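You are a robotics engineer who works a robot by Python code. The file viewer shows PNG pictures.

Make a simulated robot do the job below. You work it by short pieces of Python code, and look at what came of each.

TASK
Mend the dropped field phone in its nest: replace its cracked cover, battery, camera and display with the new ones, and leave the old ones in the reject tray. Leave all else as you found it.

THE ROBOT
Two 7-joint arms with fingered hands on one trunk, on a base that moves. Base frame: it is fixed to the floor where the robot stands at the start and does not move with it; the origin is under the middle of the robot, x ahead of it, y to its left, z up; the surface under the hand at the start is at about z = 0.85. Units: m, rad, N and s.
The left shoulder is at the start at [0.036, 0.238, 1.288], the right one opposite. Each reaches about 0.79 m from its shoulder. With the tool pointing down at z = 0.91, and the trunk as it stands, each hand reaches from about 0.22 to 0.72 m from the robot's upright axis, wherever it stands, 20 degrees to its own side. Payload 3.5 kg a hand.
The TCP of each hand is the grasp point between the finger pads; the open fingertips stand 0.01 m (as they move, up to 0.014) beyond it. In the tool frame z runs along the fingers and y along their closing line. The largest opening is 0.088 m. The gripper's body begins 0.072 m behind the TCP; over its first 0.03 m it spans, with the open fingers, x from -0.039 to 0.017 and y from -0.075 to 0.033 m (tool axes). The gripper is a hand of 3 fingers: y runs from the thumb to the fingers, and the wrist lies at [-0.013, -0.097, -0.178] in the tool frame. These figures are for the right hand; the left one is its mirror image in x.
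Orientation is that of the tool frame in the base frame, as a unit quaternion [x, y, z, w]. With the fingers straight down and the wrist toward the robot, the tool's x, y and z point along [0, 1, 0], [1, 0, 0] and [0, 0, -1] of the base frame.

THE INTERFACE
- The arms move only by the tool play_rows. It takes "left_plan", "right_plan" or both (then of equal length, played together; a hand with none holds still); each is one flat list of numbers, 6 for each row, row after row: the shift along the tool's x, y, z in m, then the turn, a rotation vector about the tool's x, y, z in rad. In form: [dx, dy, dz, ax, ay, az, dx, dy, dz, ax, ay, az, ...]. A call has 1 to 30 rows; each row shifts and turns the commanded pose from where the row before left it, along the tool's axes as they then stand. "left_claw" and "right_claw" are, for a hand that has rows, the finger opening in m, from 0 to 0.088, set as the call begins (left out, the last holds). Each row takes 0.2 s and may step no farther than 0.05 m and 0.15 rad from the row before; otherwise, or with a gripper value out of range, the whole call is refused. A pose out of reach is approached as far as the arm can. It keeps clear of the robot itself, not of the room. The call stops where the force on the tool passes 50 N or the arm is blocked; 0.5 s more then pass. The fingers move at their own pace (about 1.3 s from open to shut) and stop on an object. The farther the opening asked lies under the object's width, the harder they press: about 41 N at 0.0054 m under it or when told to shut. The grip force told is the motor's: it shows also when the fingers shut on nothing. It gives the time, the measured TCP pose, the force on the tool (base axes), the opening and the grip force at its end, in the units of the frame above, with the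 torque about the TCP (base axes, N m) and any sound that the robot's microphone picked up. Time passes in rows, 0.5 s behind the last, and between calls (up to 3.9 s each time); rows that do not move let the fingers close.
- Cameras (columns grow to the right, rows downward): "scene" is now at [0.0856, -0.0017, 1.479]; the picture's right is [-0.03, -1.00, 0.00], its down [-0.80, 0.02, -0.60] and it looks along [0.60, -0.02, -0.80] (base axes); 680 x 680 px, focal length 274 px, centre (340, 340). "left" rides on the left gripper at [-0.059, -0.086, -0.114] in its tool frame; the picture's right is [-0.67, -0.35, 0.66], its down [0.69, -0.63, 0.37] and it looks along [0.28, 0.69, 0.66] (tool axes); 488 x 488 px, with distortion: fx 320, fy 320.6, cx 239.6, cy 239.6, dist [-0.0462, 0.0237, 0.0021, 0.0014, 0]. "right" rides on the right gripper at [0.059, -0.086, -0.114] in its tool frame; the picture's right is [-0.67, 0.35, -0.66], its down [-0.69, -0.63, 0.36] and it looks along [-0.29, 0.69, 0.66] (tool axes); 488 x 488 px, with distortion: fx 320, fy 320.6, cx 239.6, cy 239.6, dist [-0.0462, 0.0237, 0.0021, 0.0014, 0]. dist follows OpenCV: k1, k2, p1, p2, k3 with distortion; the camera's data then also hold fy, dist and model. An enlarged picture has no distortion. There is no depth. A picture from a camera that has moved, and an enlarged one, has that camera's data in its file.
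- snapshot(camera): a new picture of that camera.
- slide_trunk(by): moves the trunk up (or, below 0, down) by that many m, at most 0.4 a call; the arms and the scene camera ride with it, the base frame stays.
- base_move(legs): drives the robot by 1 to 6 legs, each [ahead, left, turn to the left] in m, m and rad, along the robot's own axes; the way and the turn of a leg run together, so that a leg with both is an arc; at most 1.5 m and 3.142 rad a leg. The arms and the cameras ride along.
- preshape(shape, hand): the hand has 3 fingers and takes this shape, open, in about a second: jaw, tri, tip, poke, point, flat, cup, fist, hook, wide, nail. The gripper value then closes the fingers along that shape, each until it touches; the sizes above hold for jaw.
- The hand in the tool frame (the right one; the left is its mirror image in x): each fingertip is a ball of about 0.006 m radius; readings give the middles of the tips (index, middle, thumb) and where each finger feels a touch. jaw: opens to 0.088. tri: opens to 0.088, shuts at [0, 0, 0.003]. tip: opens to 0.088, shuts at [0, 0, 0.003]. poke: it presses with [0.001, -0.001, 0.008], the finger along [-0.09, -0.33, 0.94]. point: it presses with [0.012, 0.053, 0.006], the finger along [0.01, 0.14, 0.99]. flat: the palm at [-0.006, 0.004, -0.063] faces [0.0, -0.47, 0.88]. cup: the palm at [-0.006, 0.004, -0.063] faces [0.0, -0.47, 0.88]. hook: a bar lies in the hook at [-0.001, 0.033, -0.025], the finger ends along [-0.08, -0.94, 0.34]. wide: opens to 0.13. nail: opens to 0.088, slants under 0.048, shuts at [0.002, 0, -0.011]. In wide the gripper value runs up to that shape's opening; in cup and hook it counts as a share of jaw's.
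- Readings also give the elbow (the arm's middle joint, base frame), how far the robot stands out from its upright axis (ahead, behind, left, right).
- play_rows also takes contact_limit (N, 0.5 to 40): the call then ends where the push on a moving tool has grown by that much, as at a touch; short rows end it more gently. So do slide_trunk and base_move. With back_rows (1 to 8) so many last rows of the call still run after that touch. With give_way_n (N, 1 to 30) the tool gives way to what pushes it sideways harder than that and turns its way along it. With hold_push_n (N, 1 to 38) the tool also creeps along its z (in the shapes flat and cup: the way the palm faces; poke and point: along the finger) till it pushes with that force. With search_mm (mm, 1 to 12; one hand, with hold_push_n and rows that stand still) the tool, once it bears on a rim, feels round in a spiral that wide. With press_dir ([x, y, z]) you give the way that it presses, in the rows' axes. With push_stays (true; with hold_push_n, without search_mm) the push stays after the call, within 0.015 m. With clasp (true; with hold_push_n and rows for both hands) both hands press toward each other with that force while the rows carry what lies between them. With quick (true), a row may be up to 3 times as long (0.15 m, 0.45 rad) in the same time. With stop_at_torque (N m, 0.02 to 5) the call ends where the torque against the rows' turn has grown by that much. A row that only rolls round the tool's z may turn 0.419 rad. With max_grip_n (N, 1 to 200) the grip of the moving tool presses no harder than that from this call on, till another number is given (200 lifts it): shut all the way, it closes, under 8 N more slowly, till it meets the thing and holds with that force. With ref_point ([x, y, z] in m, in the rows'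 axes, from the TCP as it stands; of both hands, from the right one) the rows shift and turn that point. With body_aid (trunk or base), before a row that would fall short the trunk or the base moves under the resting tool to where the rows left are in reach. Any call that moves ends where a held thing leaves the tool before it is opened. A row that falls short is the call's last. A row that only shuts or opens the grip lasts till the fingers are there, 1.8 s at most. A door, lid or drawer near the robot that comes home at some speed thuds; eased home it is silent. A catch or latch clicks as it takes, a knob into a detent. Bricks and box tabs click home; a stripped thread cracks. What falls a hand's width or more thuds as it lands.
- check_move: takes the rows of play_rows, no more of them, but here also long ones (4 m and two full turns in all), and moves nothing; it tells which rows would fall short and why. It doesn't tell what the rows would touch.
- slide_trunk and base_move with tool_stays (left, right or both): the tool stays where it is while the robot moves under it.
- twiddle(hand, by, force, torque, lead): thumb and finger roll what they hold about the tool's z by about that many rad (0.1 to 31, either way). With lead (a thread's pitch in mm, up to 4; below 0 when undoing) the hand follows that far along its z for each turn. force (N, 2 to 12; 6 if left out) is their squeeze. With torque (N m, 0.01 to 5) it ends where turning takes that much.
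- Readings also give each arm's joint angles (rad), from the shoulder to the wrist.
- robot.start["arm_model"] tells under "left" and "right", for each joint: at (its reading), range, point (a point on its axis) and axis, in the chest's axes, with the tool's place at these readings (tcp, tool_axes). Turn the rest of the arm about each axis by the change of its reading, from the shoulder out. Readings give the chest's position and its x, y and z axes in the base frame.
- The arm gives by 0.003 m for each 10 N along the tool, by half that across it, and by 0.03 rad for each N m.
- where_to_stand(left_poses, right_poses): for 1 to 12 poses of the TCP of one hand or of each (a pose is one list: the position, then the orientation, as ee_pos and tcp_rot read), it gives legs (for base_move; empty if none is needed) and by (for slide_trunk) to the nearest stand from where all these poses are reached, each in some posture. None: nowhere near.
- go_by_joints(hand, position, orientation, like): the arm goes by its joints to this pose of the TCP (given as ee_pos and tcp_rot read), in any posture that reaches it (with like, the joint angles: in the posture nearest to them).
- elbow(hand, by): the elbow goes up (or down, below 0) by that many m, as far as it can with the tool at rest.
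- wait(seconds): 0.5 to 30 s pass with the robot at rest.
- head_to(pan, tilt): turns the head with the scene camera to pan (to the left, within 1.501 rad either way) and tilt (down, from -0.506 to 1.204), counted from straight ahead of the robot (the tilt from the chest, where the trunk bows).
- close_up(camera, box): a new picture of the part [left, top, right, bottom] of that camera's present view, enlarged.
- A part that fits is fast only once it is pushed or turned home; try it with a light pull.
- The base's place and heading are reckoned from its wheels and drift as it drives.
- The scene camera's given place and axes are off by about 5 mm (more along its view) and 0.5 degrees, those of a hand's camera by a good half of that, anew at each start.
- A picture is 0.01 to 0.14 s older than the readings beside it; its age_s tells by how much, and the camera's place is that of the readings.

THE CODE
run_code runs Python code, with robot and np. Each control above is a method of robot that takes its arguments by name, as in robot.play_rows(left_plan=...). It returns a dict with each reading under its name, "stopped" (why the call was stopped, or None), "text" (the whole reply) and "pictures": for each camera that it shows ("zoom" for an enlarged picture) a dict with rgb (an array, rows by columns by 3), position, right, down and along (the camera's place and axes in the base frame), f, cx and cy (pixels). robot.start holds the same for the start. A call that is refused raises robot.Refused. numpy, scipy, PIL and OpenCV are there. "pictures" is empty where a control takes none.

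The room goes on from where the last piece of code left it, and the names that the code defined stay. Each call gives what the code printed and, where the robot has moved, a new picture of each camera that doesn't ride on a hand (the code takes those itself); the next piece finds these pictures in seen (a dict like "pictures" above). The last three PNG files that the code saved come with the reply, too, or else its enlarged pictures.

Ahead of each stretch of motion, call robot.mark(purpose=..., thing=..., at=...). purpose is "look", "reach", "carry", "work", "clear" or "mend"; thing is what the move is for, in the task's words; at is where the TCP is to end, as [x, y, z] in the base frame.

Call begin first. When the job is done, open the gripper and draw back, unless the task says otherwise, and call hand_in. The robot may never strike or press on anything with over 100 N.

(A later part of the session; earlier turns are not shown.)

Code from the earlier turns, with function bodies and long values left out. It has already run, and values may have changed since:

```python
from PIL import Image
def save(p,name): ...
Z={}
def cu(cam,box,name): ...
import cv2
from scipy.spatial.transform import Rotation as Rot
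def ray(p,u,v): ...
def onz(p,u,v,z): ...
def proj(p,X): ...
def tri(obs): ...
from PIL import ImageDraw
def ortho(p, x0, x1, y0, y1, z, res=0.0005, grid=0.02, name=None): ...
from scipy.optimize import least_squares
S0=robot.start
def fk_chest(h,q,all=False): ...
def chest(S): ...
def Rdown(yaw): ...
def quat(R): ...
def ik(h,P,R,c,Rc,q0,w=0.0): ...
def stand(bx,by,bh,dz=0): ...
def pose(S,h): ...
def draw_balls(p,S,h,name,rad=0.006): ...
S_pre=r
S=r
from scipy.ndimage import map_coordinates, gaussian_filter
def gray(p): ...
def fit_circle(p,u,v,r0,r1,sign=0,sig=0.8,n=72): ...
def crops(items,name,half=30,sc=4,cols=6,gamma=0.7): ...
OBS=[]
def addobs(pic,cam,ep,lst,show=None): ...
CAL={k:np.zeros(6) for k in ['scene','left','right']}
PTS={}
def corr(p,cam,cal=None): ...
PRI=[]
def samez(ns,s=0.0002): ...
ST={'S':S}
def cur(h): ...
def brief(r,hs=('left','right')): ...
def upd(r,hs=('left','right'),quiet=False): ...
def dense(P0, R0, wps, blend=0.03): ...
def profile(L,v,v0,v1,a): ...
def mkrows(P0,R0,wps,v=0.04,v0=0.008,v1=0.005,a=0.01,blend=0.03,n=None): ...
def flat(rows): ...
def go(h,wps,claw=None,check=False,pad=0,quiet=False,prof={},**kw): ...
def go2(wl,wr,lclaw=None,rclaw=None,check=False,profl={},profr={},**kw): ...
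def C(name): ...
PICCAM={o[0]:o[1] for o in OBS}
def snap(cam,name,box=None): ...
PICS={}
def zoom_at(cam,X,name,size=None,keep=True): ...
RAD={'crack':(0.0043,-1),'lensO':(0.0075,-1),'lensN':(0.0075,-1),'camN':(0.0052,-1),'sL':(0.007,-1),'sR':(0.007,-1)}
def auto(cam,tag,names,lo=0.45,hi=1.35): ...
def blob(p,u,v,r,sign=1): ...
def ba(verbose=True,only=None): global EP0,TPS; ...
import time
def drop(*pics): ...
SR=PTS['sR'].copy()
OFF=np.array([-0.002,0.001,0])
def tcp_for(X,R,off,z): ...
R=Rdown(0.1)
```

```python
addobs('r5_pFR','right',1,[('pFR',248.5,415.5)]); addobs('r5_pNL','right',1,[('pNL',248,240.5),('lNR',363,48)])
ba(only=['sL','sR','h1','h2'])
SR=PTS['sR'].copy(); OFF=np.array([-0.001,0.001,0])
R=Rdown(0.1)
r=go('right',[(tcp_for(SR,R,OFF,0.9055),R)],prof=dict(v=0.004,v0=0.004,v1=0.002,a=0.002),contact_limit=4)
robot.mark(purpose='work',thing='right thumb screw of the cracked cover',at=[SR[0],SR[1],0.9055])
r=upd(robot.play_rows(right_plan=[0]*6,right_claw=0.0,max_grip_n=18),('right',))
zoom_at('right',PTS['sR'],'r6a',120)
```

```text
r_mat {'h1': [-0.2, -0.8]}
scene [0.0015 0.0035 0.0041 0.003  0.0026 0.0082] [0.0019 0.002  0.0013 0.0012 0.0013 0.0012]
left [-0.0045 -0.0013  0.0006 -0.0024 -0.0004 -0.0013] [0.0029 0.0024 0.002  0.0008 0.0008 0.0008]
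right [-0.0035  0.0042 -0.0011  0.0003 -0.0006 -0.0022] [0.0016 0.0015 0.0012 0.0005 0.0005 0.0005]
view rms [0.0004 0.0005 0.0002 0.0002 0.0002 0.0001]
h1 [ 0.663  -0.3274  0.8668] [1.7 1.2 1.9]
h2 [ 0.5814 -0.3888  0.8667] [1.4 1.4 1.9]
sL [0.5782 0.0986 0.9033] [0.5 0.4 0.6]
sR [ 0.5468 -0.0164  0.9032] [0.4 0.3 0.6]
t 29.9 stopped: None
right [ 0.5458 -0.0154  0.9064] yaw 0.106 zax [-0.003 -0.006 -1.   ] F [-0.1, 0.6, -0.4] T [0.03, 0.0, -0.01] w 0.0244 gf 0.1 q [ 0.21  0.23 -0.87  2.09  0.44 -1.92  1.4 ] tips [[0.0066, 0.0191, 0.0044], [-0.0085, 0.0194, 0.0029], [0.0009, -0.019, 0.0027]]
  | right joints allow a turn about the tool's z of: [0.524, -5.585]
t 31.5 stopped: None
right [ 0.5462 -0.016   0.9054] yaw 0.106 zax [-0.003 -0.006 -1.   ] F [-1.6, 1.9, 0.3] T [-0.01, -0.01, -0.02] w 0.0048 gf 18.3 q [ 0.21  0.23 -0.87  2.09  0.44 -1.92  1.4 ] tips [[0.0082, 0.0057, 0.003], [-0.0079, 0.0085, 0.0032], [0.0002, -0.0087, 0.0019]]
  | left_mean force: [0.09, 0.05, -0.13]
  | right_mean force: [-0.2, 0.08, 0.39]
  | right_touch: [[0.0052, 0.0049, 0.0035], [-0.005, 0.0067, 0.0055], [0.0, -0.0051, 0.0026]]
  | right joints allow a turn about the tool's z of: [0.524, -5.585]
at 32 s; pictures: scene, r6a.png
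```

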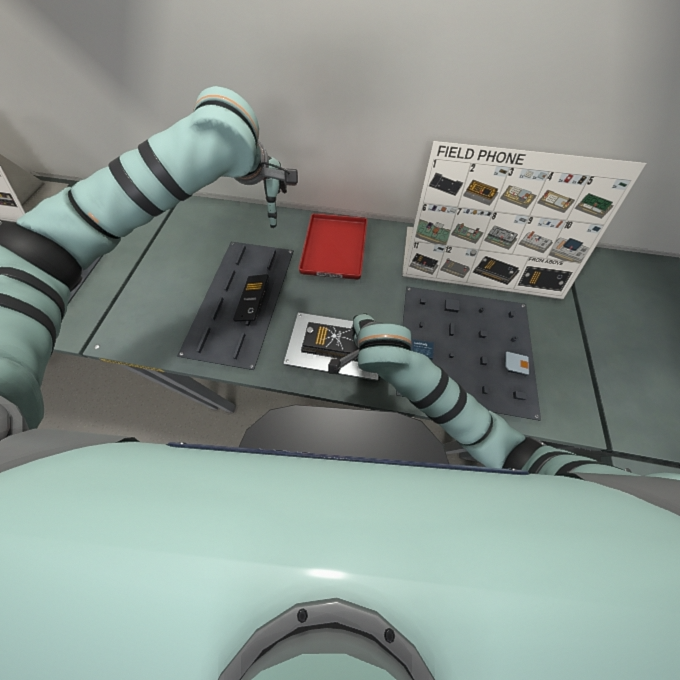

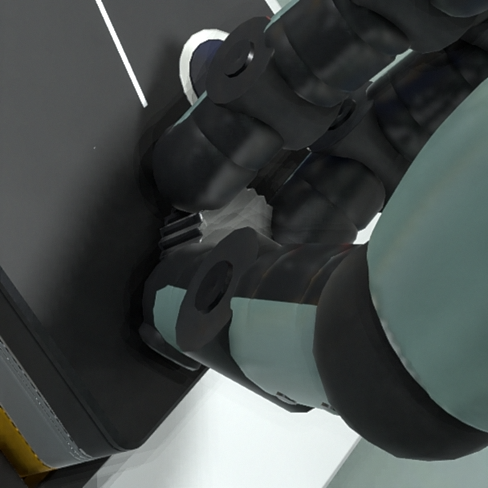

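```python
def turnrows(h,X,off,dyaw,z1=None,w=0.3,w0=0.1,R1=None):
    P0,R0=cur(h); yaw0=np.arctan2(R0[1,1],R0[0,1])
    if R1 is None and yaw0<-1.6: yaw0+=2*np.pi
    ts=profile(abs(dyaw),w,w0,w0,0.1)/abs(dyaw); z1=P0[2] if z1 is None else z1
    e0=P0-tcp_for(X,R0,off,P0[2]); E0=Rot.from_matrix(Rdown(yaw0).T@R0).as_rotvec()
    rows=[];P,R=P0,R0
    for t in ts:
        k=max(0,1-2*t); R2=Rdown(yaw0+dyaw*t)@Rot.from_rotvec(E0*k).as_matrix(); P2=tcp_for(X,R2,off,P0[2]+(z1-P0[2])*t)+e0*k
        rows.append(np.r_[R.T@(P2-P),Rot.from_matrix(R.T@R2).as_rotvec()]); P,R=P2,R2
    return np.array(rows)
OFF=np.array([-0.0005,0.0012,0])
rows=turnrows('right',SR,OFF,3.0,w=0.14); print(robot.check_move(right_plan=flat(rows[:30]))['text'])
rows=turnrows('right',SR,OFF,0.7,z1=0.9048,w=0.14)
r=upd(robot.play_rows(right_plan=flat(rows)),('right',))
zoom_at('right',PTS['sR'],'r6b',120)
```

```text
every row is in reach
right fingertips at the last pose, as now bent (base frame): [[0.542, -0.024, 0.903], [0.54, -0.008, 0.903], [0.557, -0.017, 0.904]]
t 33.2 stopped: None
right [ 0.5469 -0.0185  0.9066] yaw 0.802 zax [-0.001  0.007 -1.   ] F [0.7, -2.1, 1.0] T [-0.01, -0.16, 0.0] w 0.0039 gf 16.9 q [ 0.44  0.57 -0.96  2.1   0.84 -1.4   0.79] tips [[0.0077, 0.0088, 0.004], [-0.0077, 0.0068, 0.0037], [0.0068, -0.0074, 0.0025]]
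  | right_touch: [[0.006, 0.007, 0.0047], [-0.0049, 0.0049, 0.0081], [0.0051, -0.0036, 0.0015]]
  | right joints allow a turn about the tool's z of: [1.396, -4.887]
at 33 s; pictures: scene, r6b.png
```

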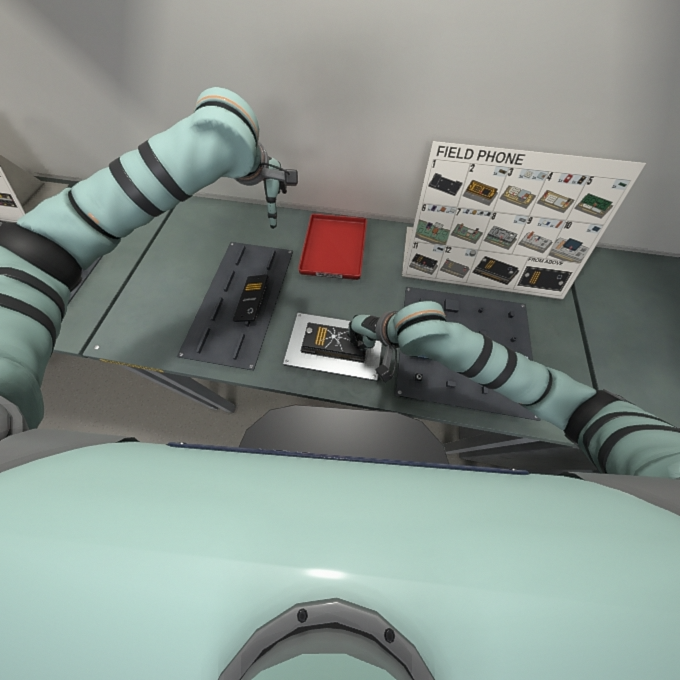

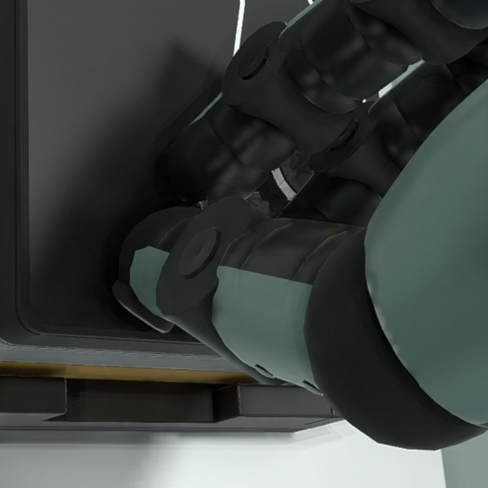

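```python
rows=turnrows('right',SR,OFF,0.8,z1=0.9045,w=0.14)
r=upd(robot.play_rows(right_plan=flat(np.vstack([rows,np.zeros((3,6))]))),('right',))
P,R=cur('right'); print('axis in tool',R.T@(SR-P))
zoom_at('right',PTS['sR'],'r6c',120); zoom_at('scene',PTS['sR'],'s6c',50)
```

```text
t 35.3 stopped: None
right [ 0.5465 -0.0153  0.907 ] yaw 1.605 zax [ 0.  0. -1.] F [3.5, -1.4, 8.4] T [0.06, 0.12, 0.1] w 0.0008 gf 17.8 q [ 0.75  0.67 -1.1   1.88  1.55 -1.14 -0.22] tips [[0.009, 0.0083, 0.0038], [-0.0069, -0.0003, 0.0], [0.0145, -0.0002, -0.0012]]
  | left_mean force: [0.03, -0.11, 0.08]
  | right_mean force: [4.69, -1.0, 8.85]
  | right_touch: [[0.0067, 0.007, 0.0064], [-0.0041, 0.001, 0.0048], [0.0104, 0.0, 0.0023]]
  | right joints allow a turn about the tool's z of: [2.094, -4.014]
axis in tool [-0.0002 -0.0011  0.0038]
at 35 s; pictures: scene, r6c.png, s6c.png
```

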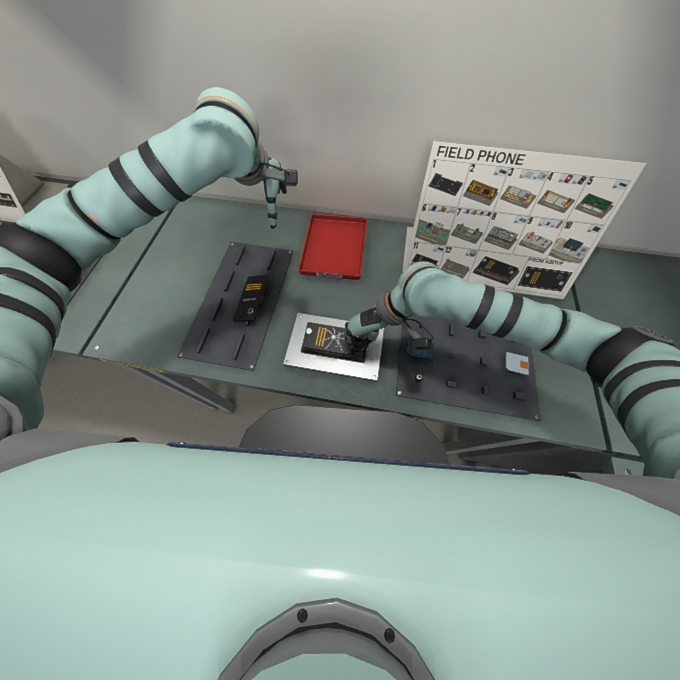

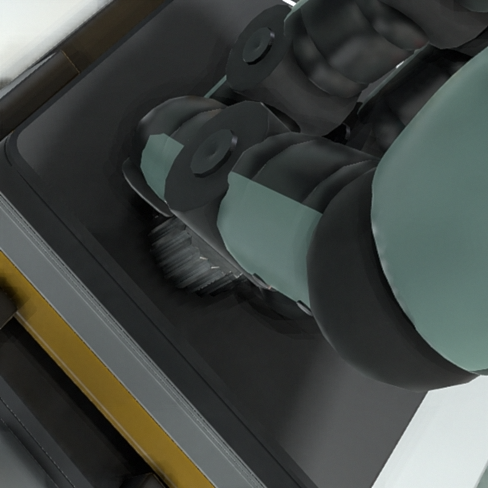

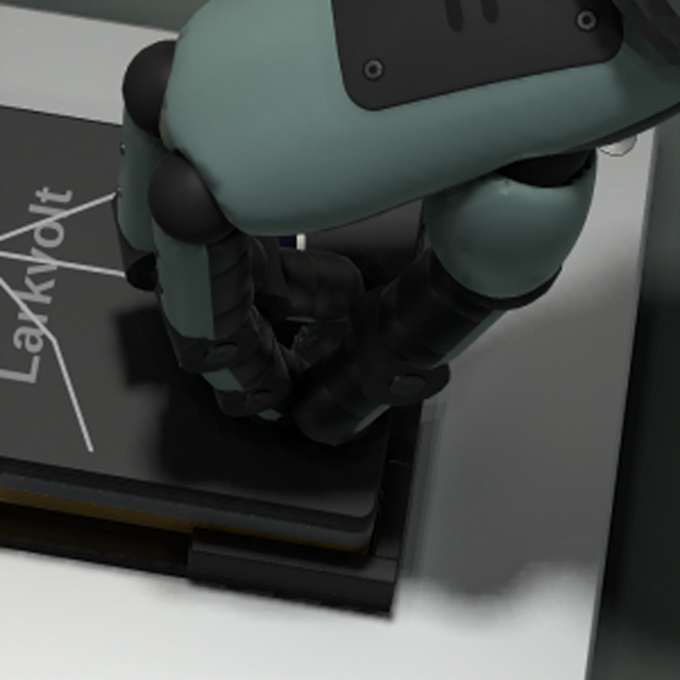

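```python
robot.mark(purpose='mend',thing='right thumb screw of the cracked cover',at=[SR[0],SR[1],0.914])
R=Rdown(1.6)
r=go('right',[(tcp_for(SR,R,OFF,0.914),R)],claw=0.028,prof=dict(v=0.002,v0=0.002,v1=0.002,a=0.002),pad=1)
def screw_z(tag,X,cam='right'):
    p=zoom_at(cam,X,tag); pc=C(tag); u,v=proj(pc,X)[0]; rp=0.007*p['f']/np.dot(X-p['position'],p['along'])
    u,v,e=fit_circle(p,u,v,rp*0.5,rp*1.3,-1); o,d=ray(pc,u,v)
    t=np.dot(X[:2]-o[:2],d[:2])/np.dot(d[:2],d[:2]); Y=o+t*d
    crops([(p,u,v,tag,e)],tag+'.png',half=150,sc=2,gamma=0.6)
    print('top centre',Y,'miss',np.linalg.norm(Y[:2]-X[:2]).round(4)); return Y
screw_z('r7',SR)
```

```text
t 36.5 stopped: None
right [ 0.5441 -0.019   0.9101] yaw 1.603 zax [-0.002 -0.004 -1.   ] F [-0.6, 0.2, -0.1] T [0.02, 0.01, -0.02] w 0.0277 gf 0.0 q [ 0.74  0.69 -1.1   1.9   1.55 -1.15 -0.2 ] tips [[0.0066, 0.0203, 0.0032], [-0.0069, 0.0196, 0.0044], [-0.0009, -0.0219, 0.0025]]
  | right joints allow a turn about the tool's z of: [2.094, -4.014]
top centre [ 0.5458 -0.0158  0.9036] miss 0.0012
at 37 s; pictures: scene, r7.png
```

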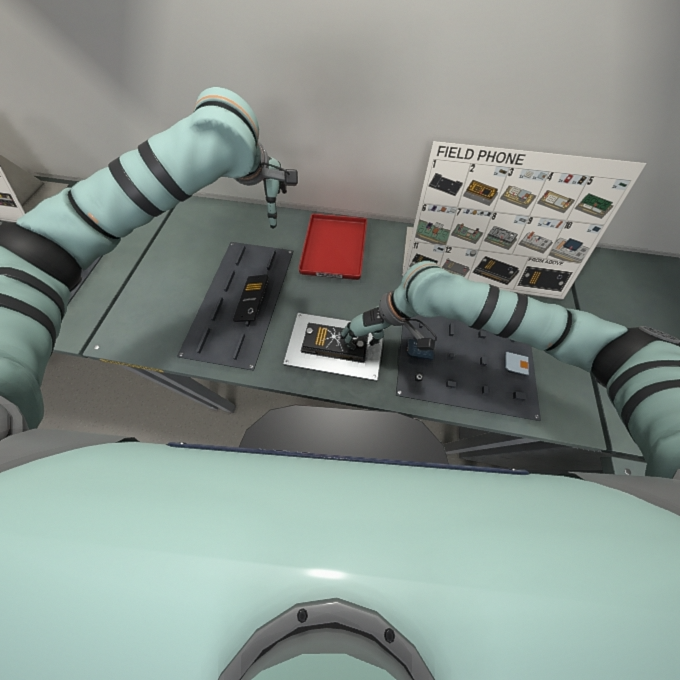

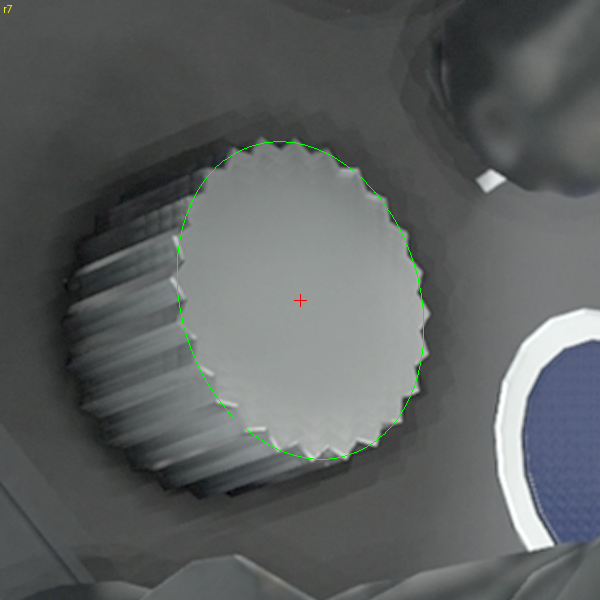

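```python
def knurl(name,X):
    p=Z[name]; pc=C(name); u,v=proj(pc,X)[0]; rp=0.007*p['f']/np.dot(X-p['position'],p['along'])
    u,v,e=fit_circle(p,u,v,rp*0.5,rp*1.3,-1); c0=onz(pc,u,v,X[2])
    g=gray(p); th=np.linspace(0,2*np.pi,720,endpoint=False); prof=0
    for rr in [0.0066,0.0068,0.007]:
        uv=proj(pc,c0+rr*np.stack([np.cos(th),np.sin(th),0*th],1)); prof=prof+map_coordinates(g,[uv[:,1],uv[:,0]],order=1)
    away=(c0-pc['position'])[:2]; away/=np.linalg.norm(away); w=np.clip(np.cos(th)*away[0]+np.sin(th)*away[1],0,1)
    prof=prof-gaussian_filter(prof,15,mode='wrap')
    F={n:np.sum(w*prof*np.exp(1j*n*th)) for n in range(16,34)}; n=max(F,key=lambda k:abs(F[k]))
    print(name,'centre',c0,'n',n,'phase deg %.1f'%(np.degrees(np.angle(F[24]))/24%15))
    return ortho(pc,c0[0]-0.01,c0[0]+0.01,c0[1]-0.01,c0[1]+0.01,X[2],res=0.00007,grid=0)
ims=[knurl(n,SR) for n in ['r2_sR','r3_sR','r5_sR','r7']]
W=Image.new('RGB',(4*286,286))
for i,im in enumerate(ims): W.paste(im,(i*286,0))
for n in ['crack','pNR','pNL']:
    p=zoom_at('right',PTS[n],'r7_'+n); pc=C('r7_'+n); u,v=proj(pc,PTS[n])[0]; rp=RAD[n][0]*p['f']/np.dot(PTS[n]-p['position'],p['along'])
    u,v,e=fit_circle(p,u,v,rp*0.5,rp*1.35,RAD[n][1]); print(n,onz(pc,u,v,PTS[n][2])-PTS[n])
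W.save('w.png'); print(ST['S']['robot x, y, heading'])
```

```text
r2_sR centre [ 0.5462 -0.0157  0.9032] n 25 phase deg 5.9
r3_sR centre [ 0.5466 -0.017   0.9032] n 25 phase deg 6.4
r5_sR centre [ 0.547  -0.0159  0.9032] n 25 phase deg 6.3
r7 centre [ 0.5459 -0.0155  0.9032] n 25 phase deg 6.8
crack [0.0005 0.0017 0.    ]
pNR [-0.0014  0.001   0.    ]
pNL [-0.0003  0.0009  0.    ]
[0.2192, 0.0272, -0.057]
at 37 s; pictures: r7_pNR.png, r7_pNL.png, w.png
```

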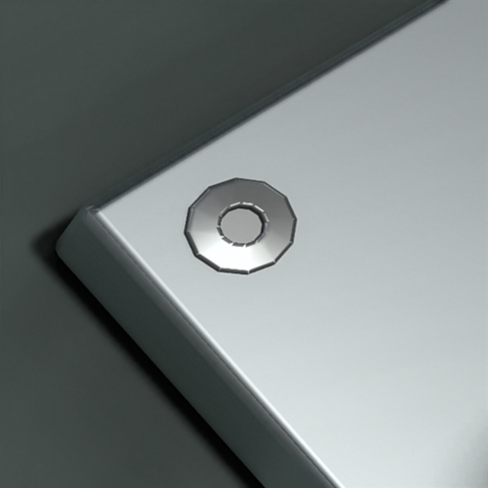

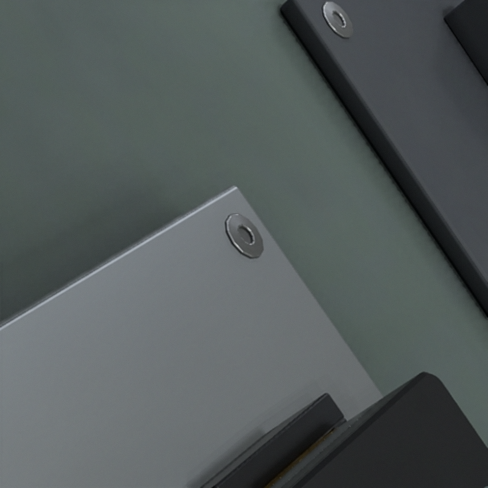

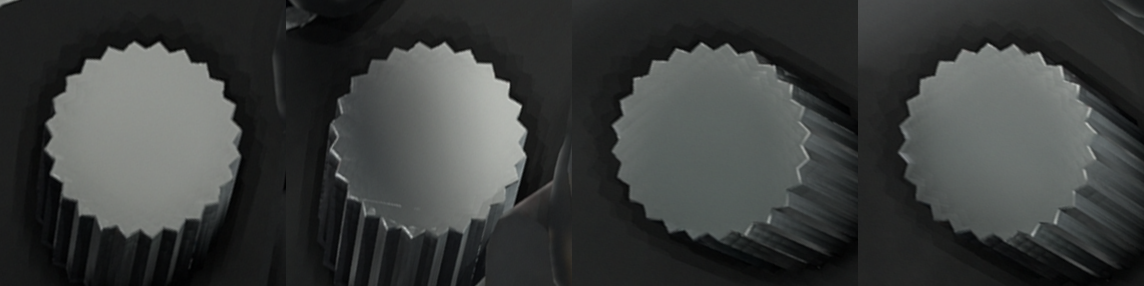

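```python
def touches(r,h='right'): return r.get(h+'_touch')
def Tz(r,h='right'): return r[h+'_ft_torque'][2]
Y=np.array([0.5459,-0.0155,0.9032]); R=Rdown(1.603)
robot.mark(purpose='work',thing='right thumb screw of the cracked cover',at=[Y[0],Y[1],0.905])
r=go('right',[(tcp_for(Y,R,np.array([0.0035,0.0,0]),0.9048),R)],claw=0.022,prof=dict(v=0.003,v0=0.003,v1=0.002,a=0.002))
Y=screw_z('r8',SR); P,R=cur('right'); print(R.T@(Y-P))
```

```text
t 37.7 stopped: None
right [ 0.5513 -0.0141  0.9045] yaw 1.605 zax [-0.002  0.004 -1.   ] F [0.3, 0.8, -0.8] T [0.04, -0.02, 0.01] w 0.0213 gf 0.1 q [ 0.75  0.66 -1.1   1.86  1.56 -1.14 -0.23] tips [[0.0075, 0.0173, 0.003], [-0.0079, 0.017, 0.0022], [0.0003, -0.0186, 0.0024]]
  | right_touch: [-, [-0.0113, 0.0159, 0.0105], -]
  | right joints allow a turn about the tool's z of: [2.094, -4.014]
top centre [ 0.5461 -0.016   0.9015] miss 0.0008
[ 0.0053 -0.0017  0.003 ]
at 38 s; pictures: scene, r8.png
```

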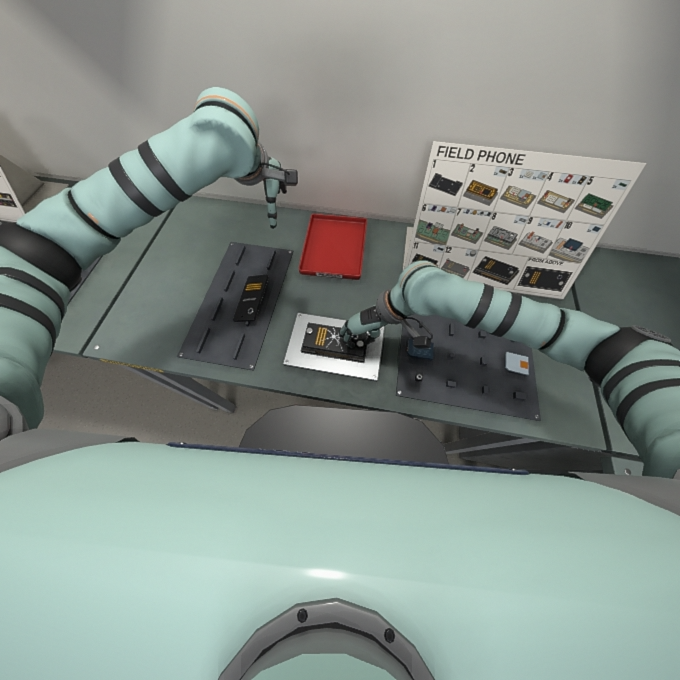

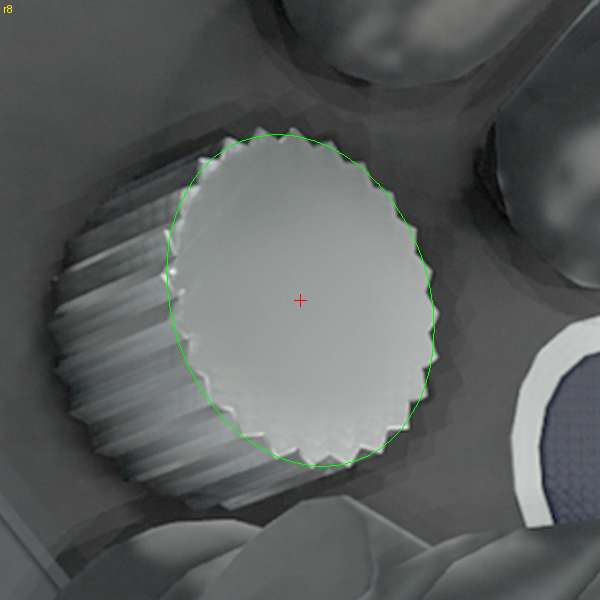

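```python
import re,ast
r=robot.snapshot(camera='right'); print(r.keys()); print(r['text']); print(r['pictures']['right']['position'],Z['r8']['position'])
def ctips(h,row):
    t=robot.check_move(**{h+'_plan':[float(x) for x in row]})['text']
    return np.array(ast.literal_eval(re.search(h+r' fingertips at the last pose.*?: (\[\[.*?\]\])',t).group(1)))
def cmd_tips(h,n=5):
    P,R=cur(h); acc=[]
    for k in range(n):
        d=np.ones(3)*((k+0.5)/n-0.5)*0.001; acc.append(ctips(h,np.r_[R.T@d,0,0,0])-d)
    return np.mean(acc,0)
t=time.time(); T_=cmd_tips('right'); print(time.time()-t); P,R=cur('right')
print(T_-(P+np.array(ST['S']['right_fingertips'])@R.T))
T_=cmd_tips('left'); P,R=cur('left')
print(T_-(P+np.array(ST['S']['left_fingertips'])@R.T))
```

```text
dict_keys(['stopped', 'text', 'taken', 'pictures'])
taken
[ 0.4948 -0.1025  1.0182] [ 0.4948 -0.1025  1.0182]
0.3603651523590088
[[-0.0006 -0.0005  0.001 ]
 [-0.002  -0.0004  0.0004]
 [-0.001   0.0005  0.0006]]
[[ 0.0005 -0.0008  0.0023]
 [ 0.0001 -0.0007  0.0017]
 [ 0.0004 -0.0004  0.0014]]
at 38 s; pictures: scene
```

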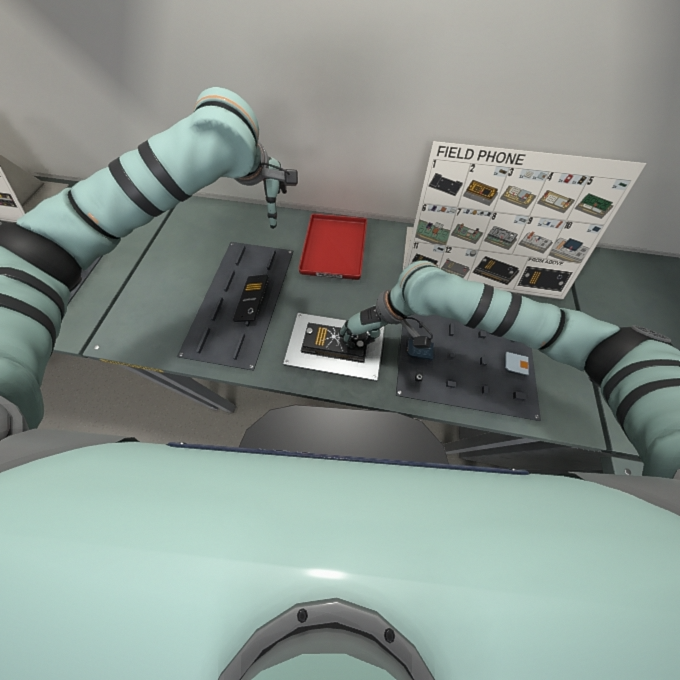

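```python
def cmd_pose(h):
    P=np.mean([ctips(h,[0,0,0,*rv]).mean(0) for rv in [(0,0,0),(np.pi,0,0),(0,np.pi,0),(0,0,np.pi)]],0)
    ax=[]
    for k in (0,2):
        d=np.zeros(3); d[k]=0.9; ax.append((ctips(h,[*d,0,0,0])-ctips(h,[*-d,0,0,0])).mean(0)/1.8)
    M=np.stack([ax[0],np.cross(ax[1],ax[0]),ax[1]],1); U,_,Vt=np.linalg.svd(M)
    return P,U@Vt
meas=lambda h: pose(ST['S'],h)
for h in ['right','left']:
    P,R=cmd_pose(h); Pm,Rm=meas(h); print(h,P,Pm-P,Rot.from_matrix(Rm@R.T).as_rotvec(),R[:,2])
```

```text
right [ 0.5505 -0.0143  0.906 ] [ 0.0008  0.0002 -0.0015] [0.0025 0.0034 0.0042] [ 0.0014  0.0015 -1.    ]
left [0.7677 0.157  1.078 ] [ 0.      0.0005 -0.0024] [-0.0025  0.0018 -0.0002] [-0.0011 -0.0002 -1.    ]
at 38 s; pictures: scene
```

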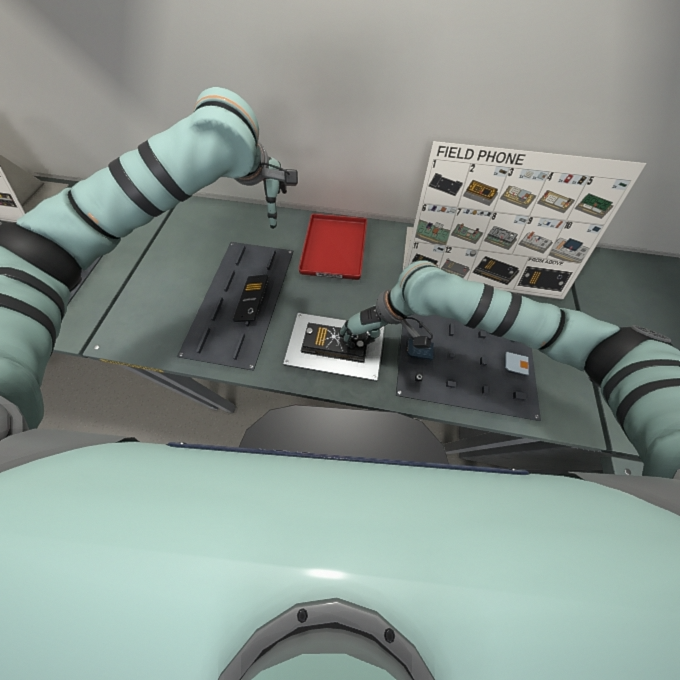

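```python
from scipy.signal import fftconvolve
def orthoarr(pc,X,half,res,ex=np.array([1.,0,0]),ey=np.array([0,1.,0])):
    a=np.arange(-half,half+res/2,res); A,B=np.meshgrid(-a,-a,indexing='ij')   # rows: +ex up ; cols: +ey left
    P=X+A[...,None]*ex+B[...,None]*ey; uv=proj(pc,P.reshape(-1,3)).reshape(len(a),len(a),2).astype(np.float32)
    return cv2.remap(np.asarray(pc['rgb']).astype(np.uint8),uv[...,0],uv[...,1],cv2.INTER_CUBIC,borderMode=cv2.BORDER_REPLICATE),a
def findcirc(pc,X,radii,search=0.003,res=0.00006,ex=np.array([1.,0,0]),ey=np.array([0,1.,0])):
    im,a=orthoarr(pc,X,max(radii)+search+0.0005,res,ex,ey); g=gaussian_filter(np.log(im.astype(float).mean(2)+12),1.5)
    gy,gx=np.gradient(g); m=np.hypot(gx,gy)+1e-9; w=np.minimum(m,np.percentile(m,93))**0.7; ang=np.arctan2(gy,gx); F=w*np.exp(2j*ang)
    best=None
    for r_ in radii:
        n=int(r_/res)+5; yy,xx=np.mgrid[-n:n+1,-n:n+1]; K=np.exp(-0.5*((np.hypot(xx,yy)-r_/res)/1.3)**2); K=K/K.sum()*np.exp(-2j*np.arctan2(yy,xx))
        sc=fftconvolve(F,K,mode='same').real; c0=len(a)//2; k=int(search/res); sub=sc[c0-k:c0+k+1,c0-k:c0+k+1]
        i,j=np.unravel_index(np.argmax(sub),sub.shape)
        if best is None or sub[i,j]>best[0]: best=(sub[i,j],r_,i+c0-k,j+c0-k)
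    s,r_,i,j=best; Y=X-a[i]*ex-a[j]*ey
    vis=(255*(im/255.)**0.6).astype(np.uint8).copy(); cv2.circle(vis,(int(j),int(i)),int(round(r_/res)),(0,255,0),1)
    return Y,r_,s/w.max(),vis
def sheet(ims,name,s=200,cols=6,labels=None):
    W=Image.new('RGB',(s*min(cols,len(ims)),s*((len(ims)+cols-1)//cols)))
    for i,im in enumerate(ims):
        im=(Image.fromarray(im) if isinstance(im,np.ndarray) else im).resize((s,s))
        if labels: ImageDraw.Draw(im).text((3,3),labels[i],fill=(255,255,0))
        W.paste(im,((i%cols)*s,(i//cols)*s))
    W.save(name)
def zq(cam,X,name,size=None,full=None):
    p=full if full is not None else robot.snapshot(camera=cam)['pictures'][cam]
    u,v=proj(corr(p,cam),X)[0]; W=p['rgb'].shape[0]; h=(size or W/6.)/2
    if not(4<u<W-4 and 4<v<W-4) or np.dot(X-p['position'],p['along'])<0: return None
    u=min(max(u,h),W-h); v=min(max(v,h),W-h)
    q=robot.close_up(camera=cam,box=[float(x) for x in (u-h,v-h,u+h,v+h)])['pictures']['zoom']; Z[name]=q; PICCAM[name]=cam; PICS[name]=ST['S']; return q
ims=[];lab=[]
full=robot.snapshot(camera='right')['pictures']['right']
for n in ['pNR','pFR','pNL','pFL','lNR','lNL','crack','lensO','sR']:
    if zq('right',PTS[n],'r8_'+n,full=full) is None: continue
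    r0=RAD[n][0]; Y,r_,s,vis=findcirc(C('r8_'+n),PTS[n],np.arange(r0*0.8,r0*1.12,0.0001)); print(n,(Y-PTS[n])*1000,round(r_,4),round(s,2)); ims.append(vis); lab.append(n)
sheet(ims,'w.png',labels=lab)
```

```text
pNR [-1.28 -0.02  0.  ] 0.0038 0.84
pFR [-2.  -0.5  0. ] 0.004 0.83
pNL [-0.74 -1.46  0.  ] 0.0039 0.76
pFL [-0.14 -1.34  0.  ] 0.0032 0.15
lNR [-0.5  -1.94  0.  ] 0.0039 0.72
lNL [ 0.22 -2.72  0.  ] 0.0037 0.58
crack [ 2.72 -0.22  0.  ] 0.0036 0.22
lensO [-1.66 -0.64  0.  ] 0.0074 0.52
sR [-1.06 -0.52  0.  ] 0.0065 0.3
at 38 s; pictures: w.png
```

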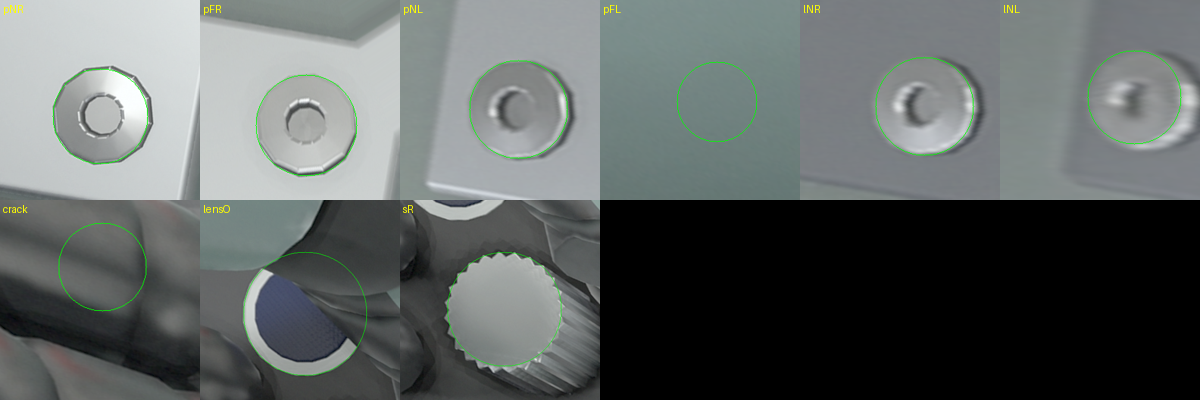

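```python
RAD.update({n:(0.00385,0) for n in ['pFL','pFR','pNL','pNR','lFL','lFR','lNL','lNR','rFL','rFR','rNL','rNR']}); RAD['lensO']=(0.0074,-1); RAD['crack']=(0.0042,-1)
BOLTS=['pFL','pFR','pNL','pNR','lFR','lNR','lNL','rFL','rFR','rNL','rNR']
def sight(cam,tag,names=BOLTS,thr=0.5,add=True,show=None,maxd=0.42):
    full=robot.snapshot(camera=cam)['pictures'][cam]; Z[tag]=full; PICCAM[tag]=cam; PICS[tag]=ST['S']; out=[];ims=[];lab=[]
    for n in names:
        if cam!='scene' and np.linalg.norm(PTS[n]-full['position'])>maxd: continue
        nm=tag+'_'+n
        if zq(cam,PTS[n],nm,full=full) is None: continue
        r0=RAD[n][0]; pc=C(nm); Y,r_,s,vis=findcirc(pc,PTS[n],[r0*0.97,r0,r0*1.03],search=0.004)
        ims.append(vis); lab.append('%s %.2f'%(n,s))
        if s>thr:
            u,v=proj(pc,Y)[0]; out.append((nm,n,u,v,(Y-PTS[n])[:2]*1000))
            if add: addobs(nm,cam,1,[(n,u,v)])
    if show and ims: sheet(ims,show,labels=lab)
    return out
VIEW={}
def locate(cam,tag,out,sp=0.001,sr=0.0012):
    def f(x):
        res=[x/np.array([sr]*3+[sp]*3)]
        for nm,n,u,v,_ in out:
            p=corr(Z[nm],cam,CAL[cam]+x); D=np.linalg.norm(PTS[n]-p['position'])
            res.append((proj(p,PTS[n])[0]-[u,v])/p['f']*D/(0.00015+0.0004*D))
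        return np.concatenate(res)
    s=least_squares(f,np.zeros(6),loss='soft_l1',x_scale=0.001); VIEW[tuple(np.round(Z[tag]['position'],4))]=s.x
    a=corr(Z[tag],cam); b=corr(Z[tag],cam,CAL[cam]+s.x)
    print(tag,'used',[o[1] for o in out],'cam shift mm',((b['position']-a['position'])*1000).round(2),'rot',(s.x[:3]*1000).round(1),'res',np.abs(s.fun[6:]).max().round(1) if out else None)
    return s.x
def C(name):
    cam=PICCAM.get(name,'scene'); return corr(Z[name],cam,CAL[cam]+VIEW.get(tuple(np.round(Z[name]['position'],4)),0))
CAMOFF={'right':np.array([0.059,-0.086,-0.114]),'left':np.array([-0.059,-0.086,-0.114])}
o=sight('right','r8',BOLTS+['lensO']); o2=sight('scene','s8',BOLTS+['lFL','crack'],show='w.png',thr=0.4)
for x in o2: print(x[1],x[4].round(2))
locate('right','r8',o); locate('scene','s8',o2)
```

```text
pFL [-0.35  0.25]
pNL [-0.29  0.19]
pNR [-0.23  0.49]
lFR [-0.29  0.25]
lNR [-0.17  0.43]
lNL [0.07 0.37]
rNL [-0.11  0.31]
rNR [ 0.13 -0.71]
lFL [-0.23  0.43]
crack [-0.29  0.91]
r8 used ['pFR', 'pNL', 'pNR', 'lNR', 'lensO'] cam shift mm [ 1.21 -0.05  0.79] rot [ 1.4 -0.3 -1.8] res 0.7
s8 used ['pFL', 'pNL', 'pNR', 'lFR', 'lNR', 'lNL', 'rNL', 'rNR', 'lFL', 'crack'] cam shift mm [ 0.07 -0.58 -0.41] rot [ 0.3 -0.4  0.4] res 1.5
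at 38 s; pictures: w.png
```

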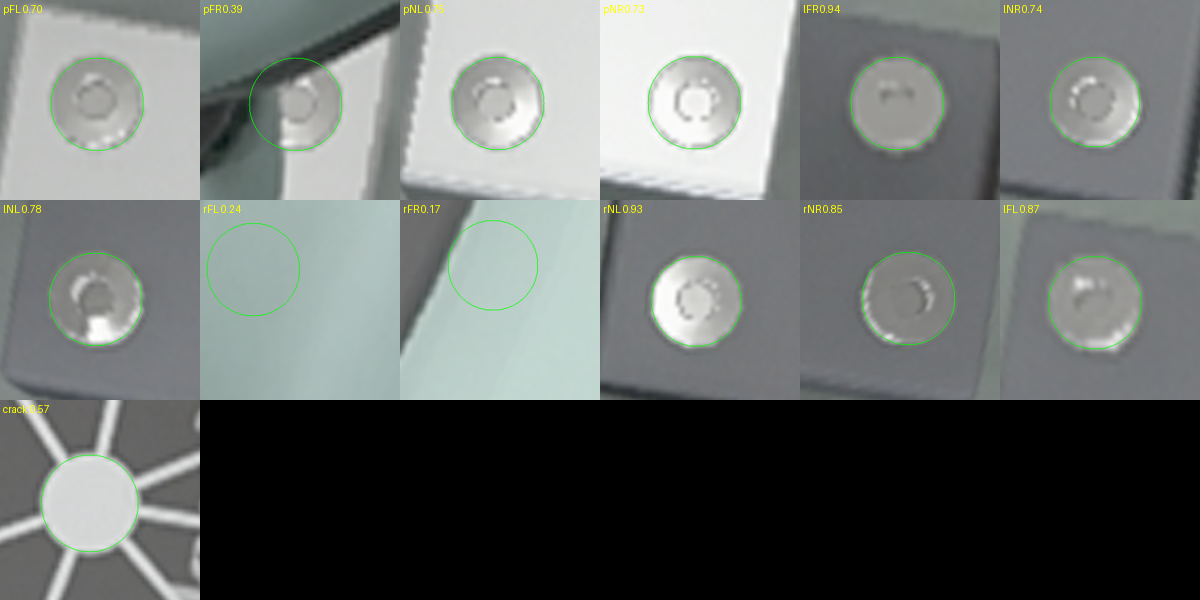

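```python
def camR(p):
    M=np.stack([p['right'],p['down'],p['along']],1); U,_,Vt=np.linalg.svd(M); return U@Vt
RCT={}
for h,lst in [('right',[('right0',S0),('tip_right0',S_pre),('right1',S)]+[(n,PICS[n]) for n in ['r2','r3','r4a','r5a','r6a','r6b','r6c','r7','r8']]),('left',[('left0',S0),('tip_left0',S_pre),('left1',S)])]:
    offs=[];rs=[]
    for n,St in lst:
        P,R=pose(St,h); offs.append(R.T@(Z[n]['position']-P)); rs.append(R.T@camR(Z[n]))
    offs=np.array(offs); print(h,offs.mean(0),offs.std(0)); m=Rot.from_matrix(rs).mean(); print((Rot.from_matrix(rs)*m.inv()).as_rotvec().std(0)); RCT[h]=m.as_matrix(); CAMOFF[h]=offs.mean(0)
Mx=np.diag([-1.,1,1]); print(RCT['left'],Mx@RCT['right']@Mx)
RCT['left']=Mx@RCT['right']@Mx; CAMOFF['left']=Mx@CAMOFF['right']
def toolpose(tag,true=True):
    h=PICCAM[tag]; p=Z[tag]; R=camR(p)@RCT[h].T; P=p['position']-R@CAMOFF[h]
    if not true: return P,R
    a=corr(p,h); b=C(tag); dR=camR(b)@camR(a).T
    return b['position']+dR@(P-a['position']),dR@R
def screw_xy(nm,X):
    Y,r_,s,vis=findcirc(C(nm),X,[0.0065,0.0066]); return Y
Y=screw_xy('r8_sR',SR); P,R=toolpose('r8'); print(Y,P,R.T@(Y-P))
```

```text
right [ 0.0585 -0.086  -0.114 ] [0.0007 0.0005 0.0005]
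[0.0012 0.0015 0.0015]
left [-0.0586 -0.0862 -0.1143] [0.0001 0.0009 0.0003]
[0.0026 0.0002 0.0006]
[[-0.6699  0.6858  0.2845]
 [-0.3471 -0.6279  0.6966]
 [ 0.6564  0.3679  0.6587]] [[-0.6702  0.6853  0.2849]
 [-0.3486 -0.6296  0.6943]
 [ 0.6552  0.3661  0.6609]]
[ 0.5472 -0.0161  0.9032] [ 0.5516 -0.0144  0.9052] [ 0.0045 -0.0016  0.0019]
at 38 s; pictures: none, as the robot has not moved
```

```python
cur=cmd_pose
r=upd(robot.play_rows(right_plan=[0.0007,-0.0014,0.0003,0,0,0]+[0]*18,right_claw=0.0,max_grip_n=25),('right',))
zq('right',SR,'r9'); save(Z['r9'],'r9.png')
```

```text
t 38.9 stopped: None
right [ 0.5502 -0.0152  0.9048] yaw 1.603 zax [-0.     0.002 -1.   ] F [0.9, -1.1, 1.9] T [0.03, 0.04, -0.04] w 0.0065 gf 18.6 q [ 0.74  0.67 -1.1   1.87  1.56 -1.14 -0.24] tips [[0.0069, 0.0107, 0.0026], [-0.0073, 0.0053, 0.003], [-0.0003, -0.0111, 0.0021]]
  | left_mean force: [-0.15, 0.22, -0.14]
  | right_mean force: [-0.05, 0.36, 1.42]
  | right_touch: [[0.0048, 0.0088, 0.0063], [-0.0025, 0.0034, 0.003], [0.0008, -0.0058, 0.0017]]
  | right joints allow a turn about the tool's z of: [2.094, -4.014]
at 39 s; pictures: scene, r9.png
```

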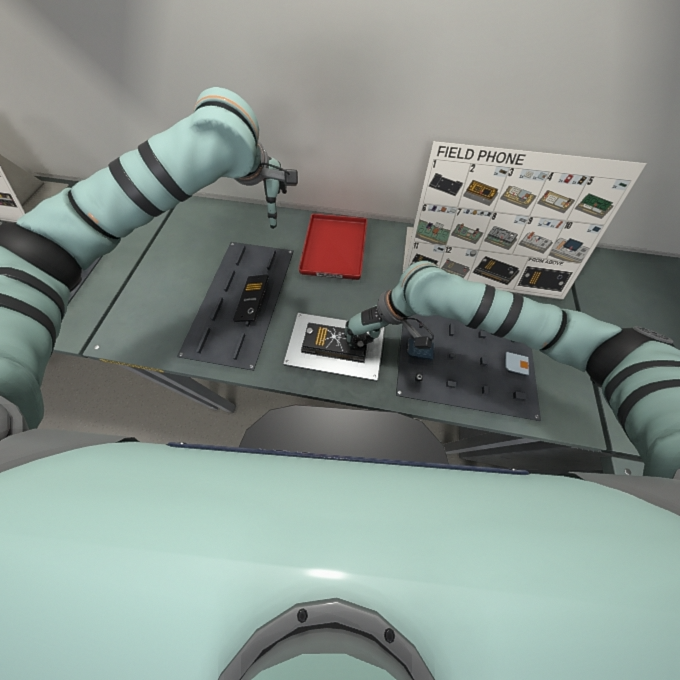

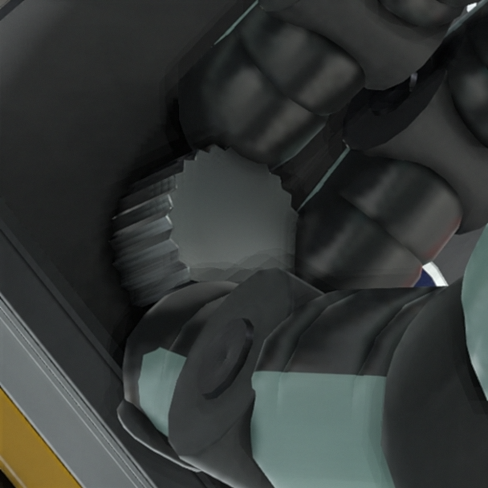

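```python
def phase(nm,X,show=None):
    pc=C(nm); Y,r_,s,vis=findcirc(pc,X,[0.0065,0.0066]); g=gray(pc); th=np.linspace(0,2*np.pi,720,endpoint=False)
    return Y,vis
r=upd(robot.play_rows(right_plan=[0]*24,right_claw=0.0,max_grip_n=45),('right',))
zq('right',SR,'r10')
sheet([(255*(Z[n]['rgb']/255.)**0.6).astype(np.uint8) for n in ['r9','r10']],'w.png',s=488)
```

```text
t 39.8 stopped: None
right [ 0.5475 -0.0189  0.9071] yaw 1.603 zax [-0.     0.002 -1.   ] F [-3.4, -7.3, 6.5] T [-0.07, -0.03, -0.01] w 0.0 gf 40.7 q [ 0.74  0.68 -1.1   1.87  1.56 -1.14 -0.23] tips [[0.0075, 0.0096, 0.0044], [-0.0095, -0.0108, -0.0066], [-0.0012, 0.0003, -0.0011]]
  | left_mean force: [0.0, 0.16, 0.08]
  | right_mean force: [0.24, -5.49, 4.28]
  | right_touch: [[0.0073, 0.0079, 0.0036], -, [-0.0008, -0.0024, 0.0032]]
  | right joints allow a turn about the tool's z of: [2.094, -4.014]
at 40 s; pictures: scene, w.png
```

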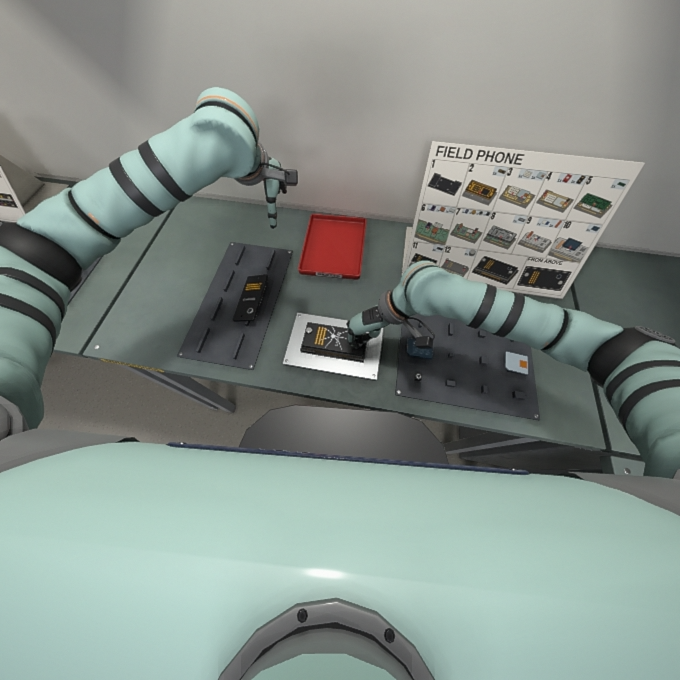

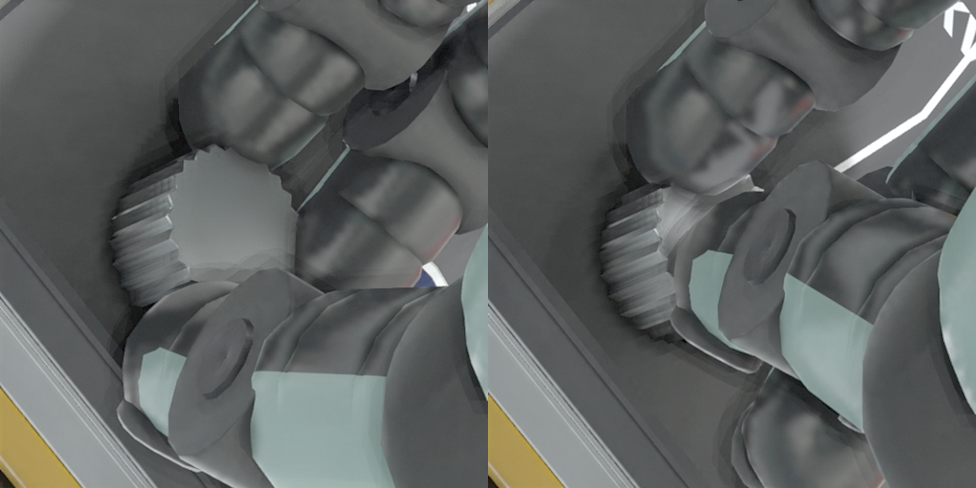

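```python
r=upd(robot.play_rows(right_plan=[0]*18,right_claw=0.024),('right',))
o=sight('right','r11',BOLTS+['lensO'],add=False); locate('right','r11',[x for x in o if x[1]!='lensO'])
print([(x[1],x[4]) for x in o])
zq('right',SR,'r11_sR')
ims=[knurl(n,SR) for n in ['r8_sR','r11_sR']]; sheet(ims,'w.png',s=400)
print(cmd_pose('right')[0],toolpose('r11')[0])
```

```text
t 42.4 stopped: None
right [ 0.5483 -0.0199  0.9063] yaw 1.603 zax [-0.002  0.002 -1.   ] F [0.5, 0.3, 0.6] T [0.01, -0.01, -0.03] w 0.0256 gf 0.1 q [ 0.74  0.68 -1.1   1.88  1.56 -1.14 -0.24] tips [[0.0067, 0.0182, 0.003], [-0.0069, 0.0179, 0.0031], [-0.0003, -0.0186, 0.0036]]
  | left_mean force: [-0.06, -0.09, 0.01]
  | right_mean force: [-0.17, -1.02, 1.07]
  | right joints allow a turn about the tool's z of: [2.094, -4.014]
r11 used ['pFR', 'pNL', 'pNR', 'lNR'] cam shift mm [ 0.59 -0.29 -0.  ] rot [ 0.6 -0.3 -1. ] res 0.6
[('pFR', array([-0.6545,  0.1255])), ('pNL', array([-0.3545,  0.3055])), ('pNR', array([-0.6545,  0.3655])), ('lNR', array([-0.0545,  0.2455])), ('lensO', array([-0.778, -0.358]))]
r8_sR centre [ 0.5468 -0.0164  0.9032] n 24 phase deg 6.5
r11_sR centre [ 0.5464 -0.0174  0.9032] n 26 phase deg 7.2
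[ 0.5495 -0.016   0.905 ] [ 0.5495 -0.0203  0.9067]
at 42 s; pictures: scene, w.png
```

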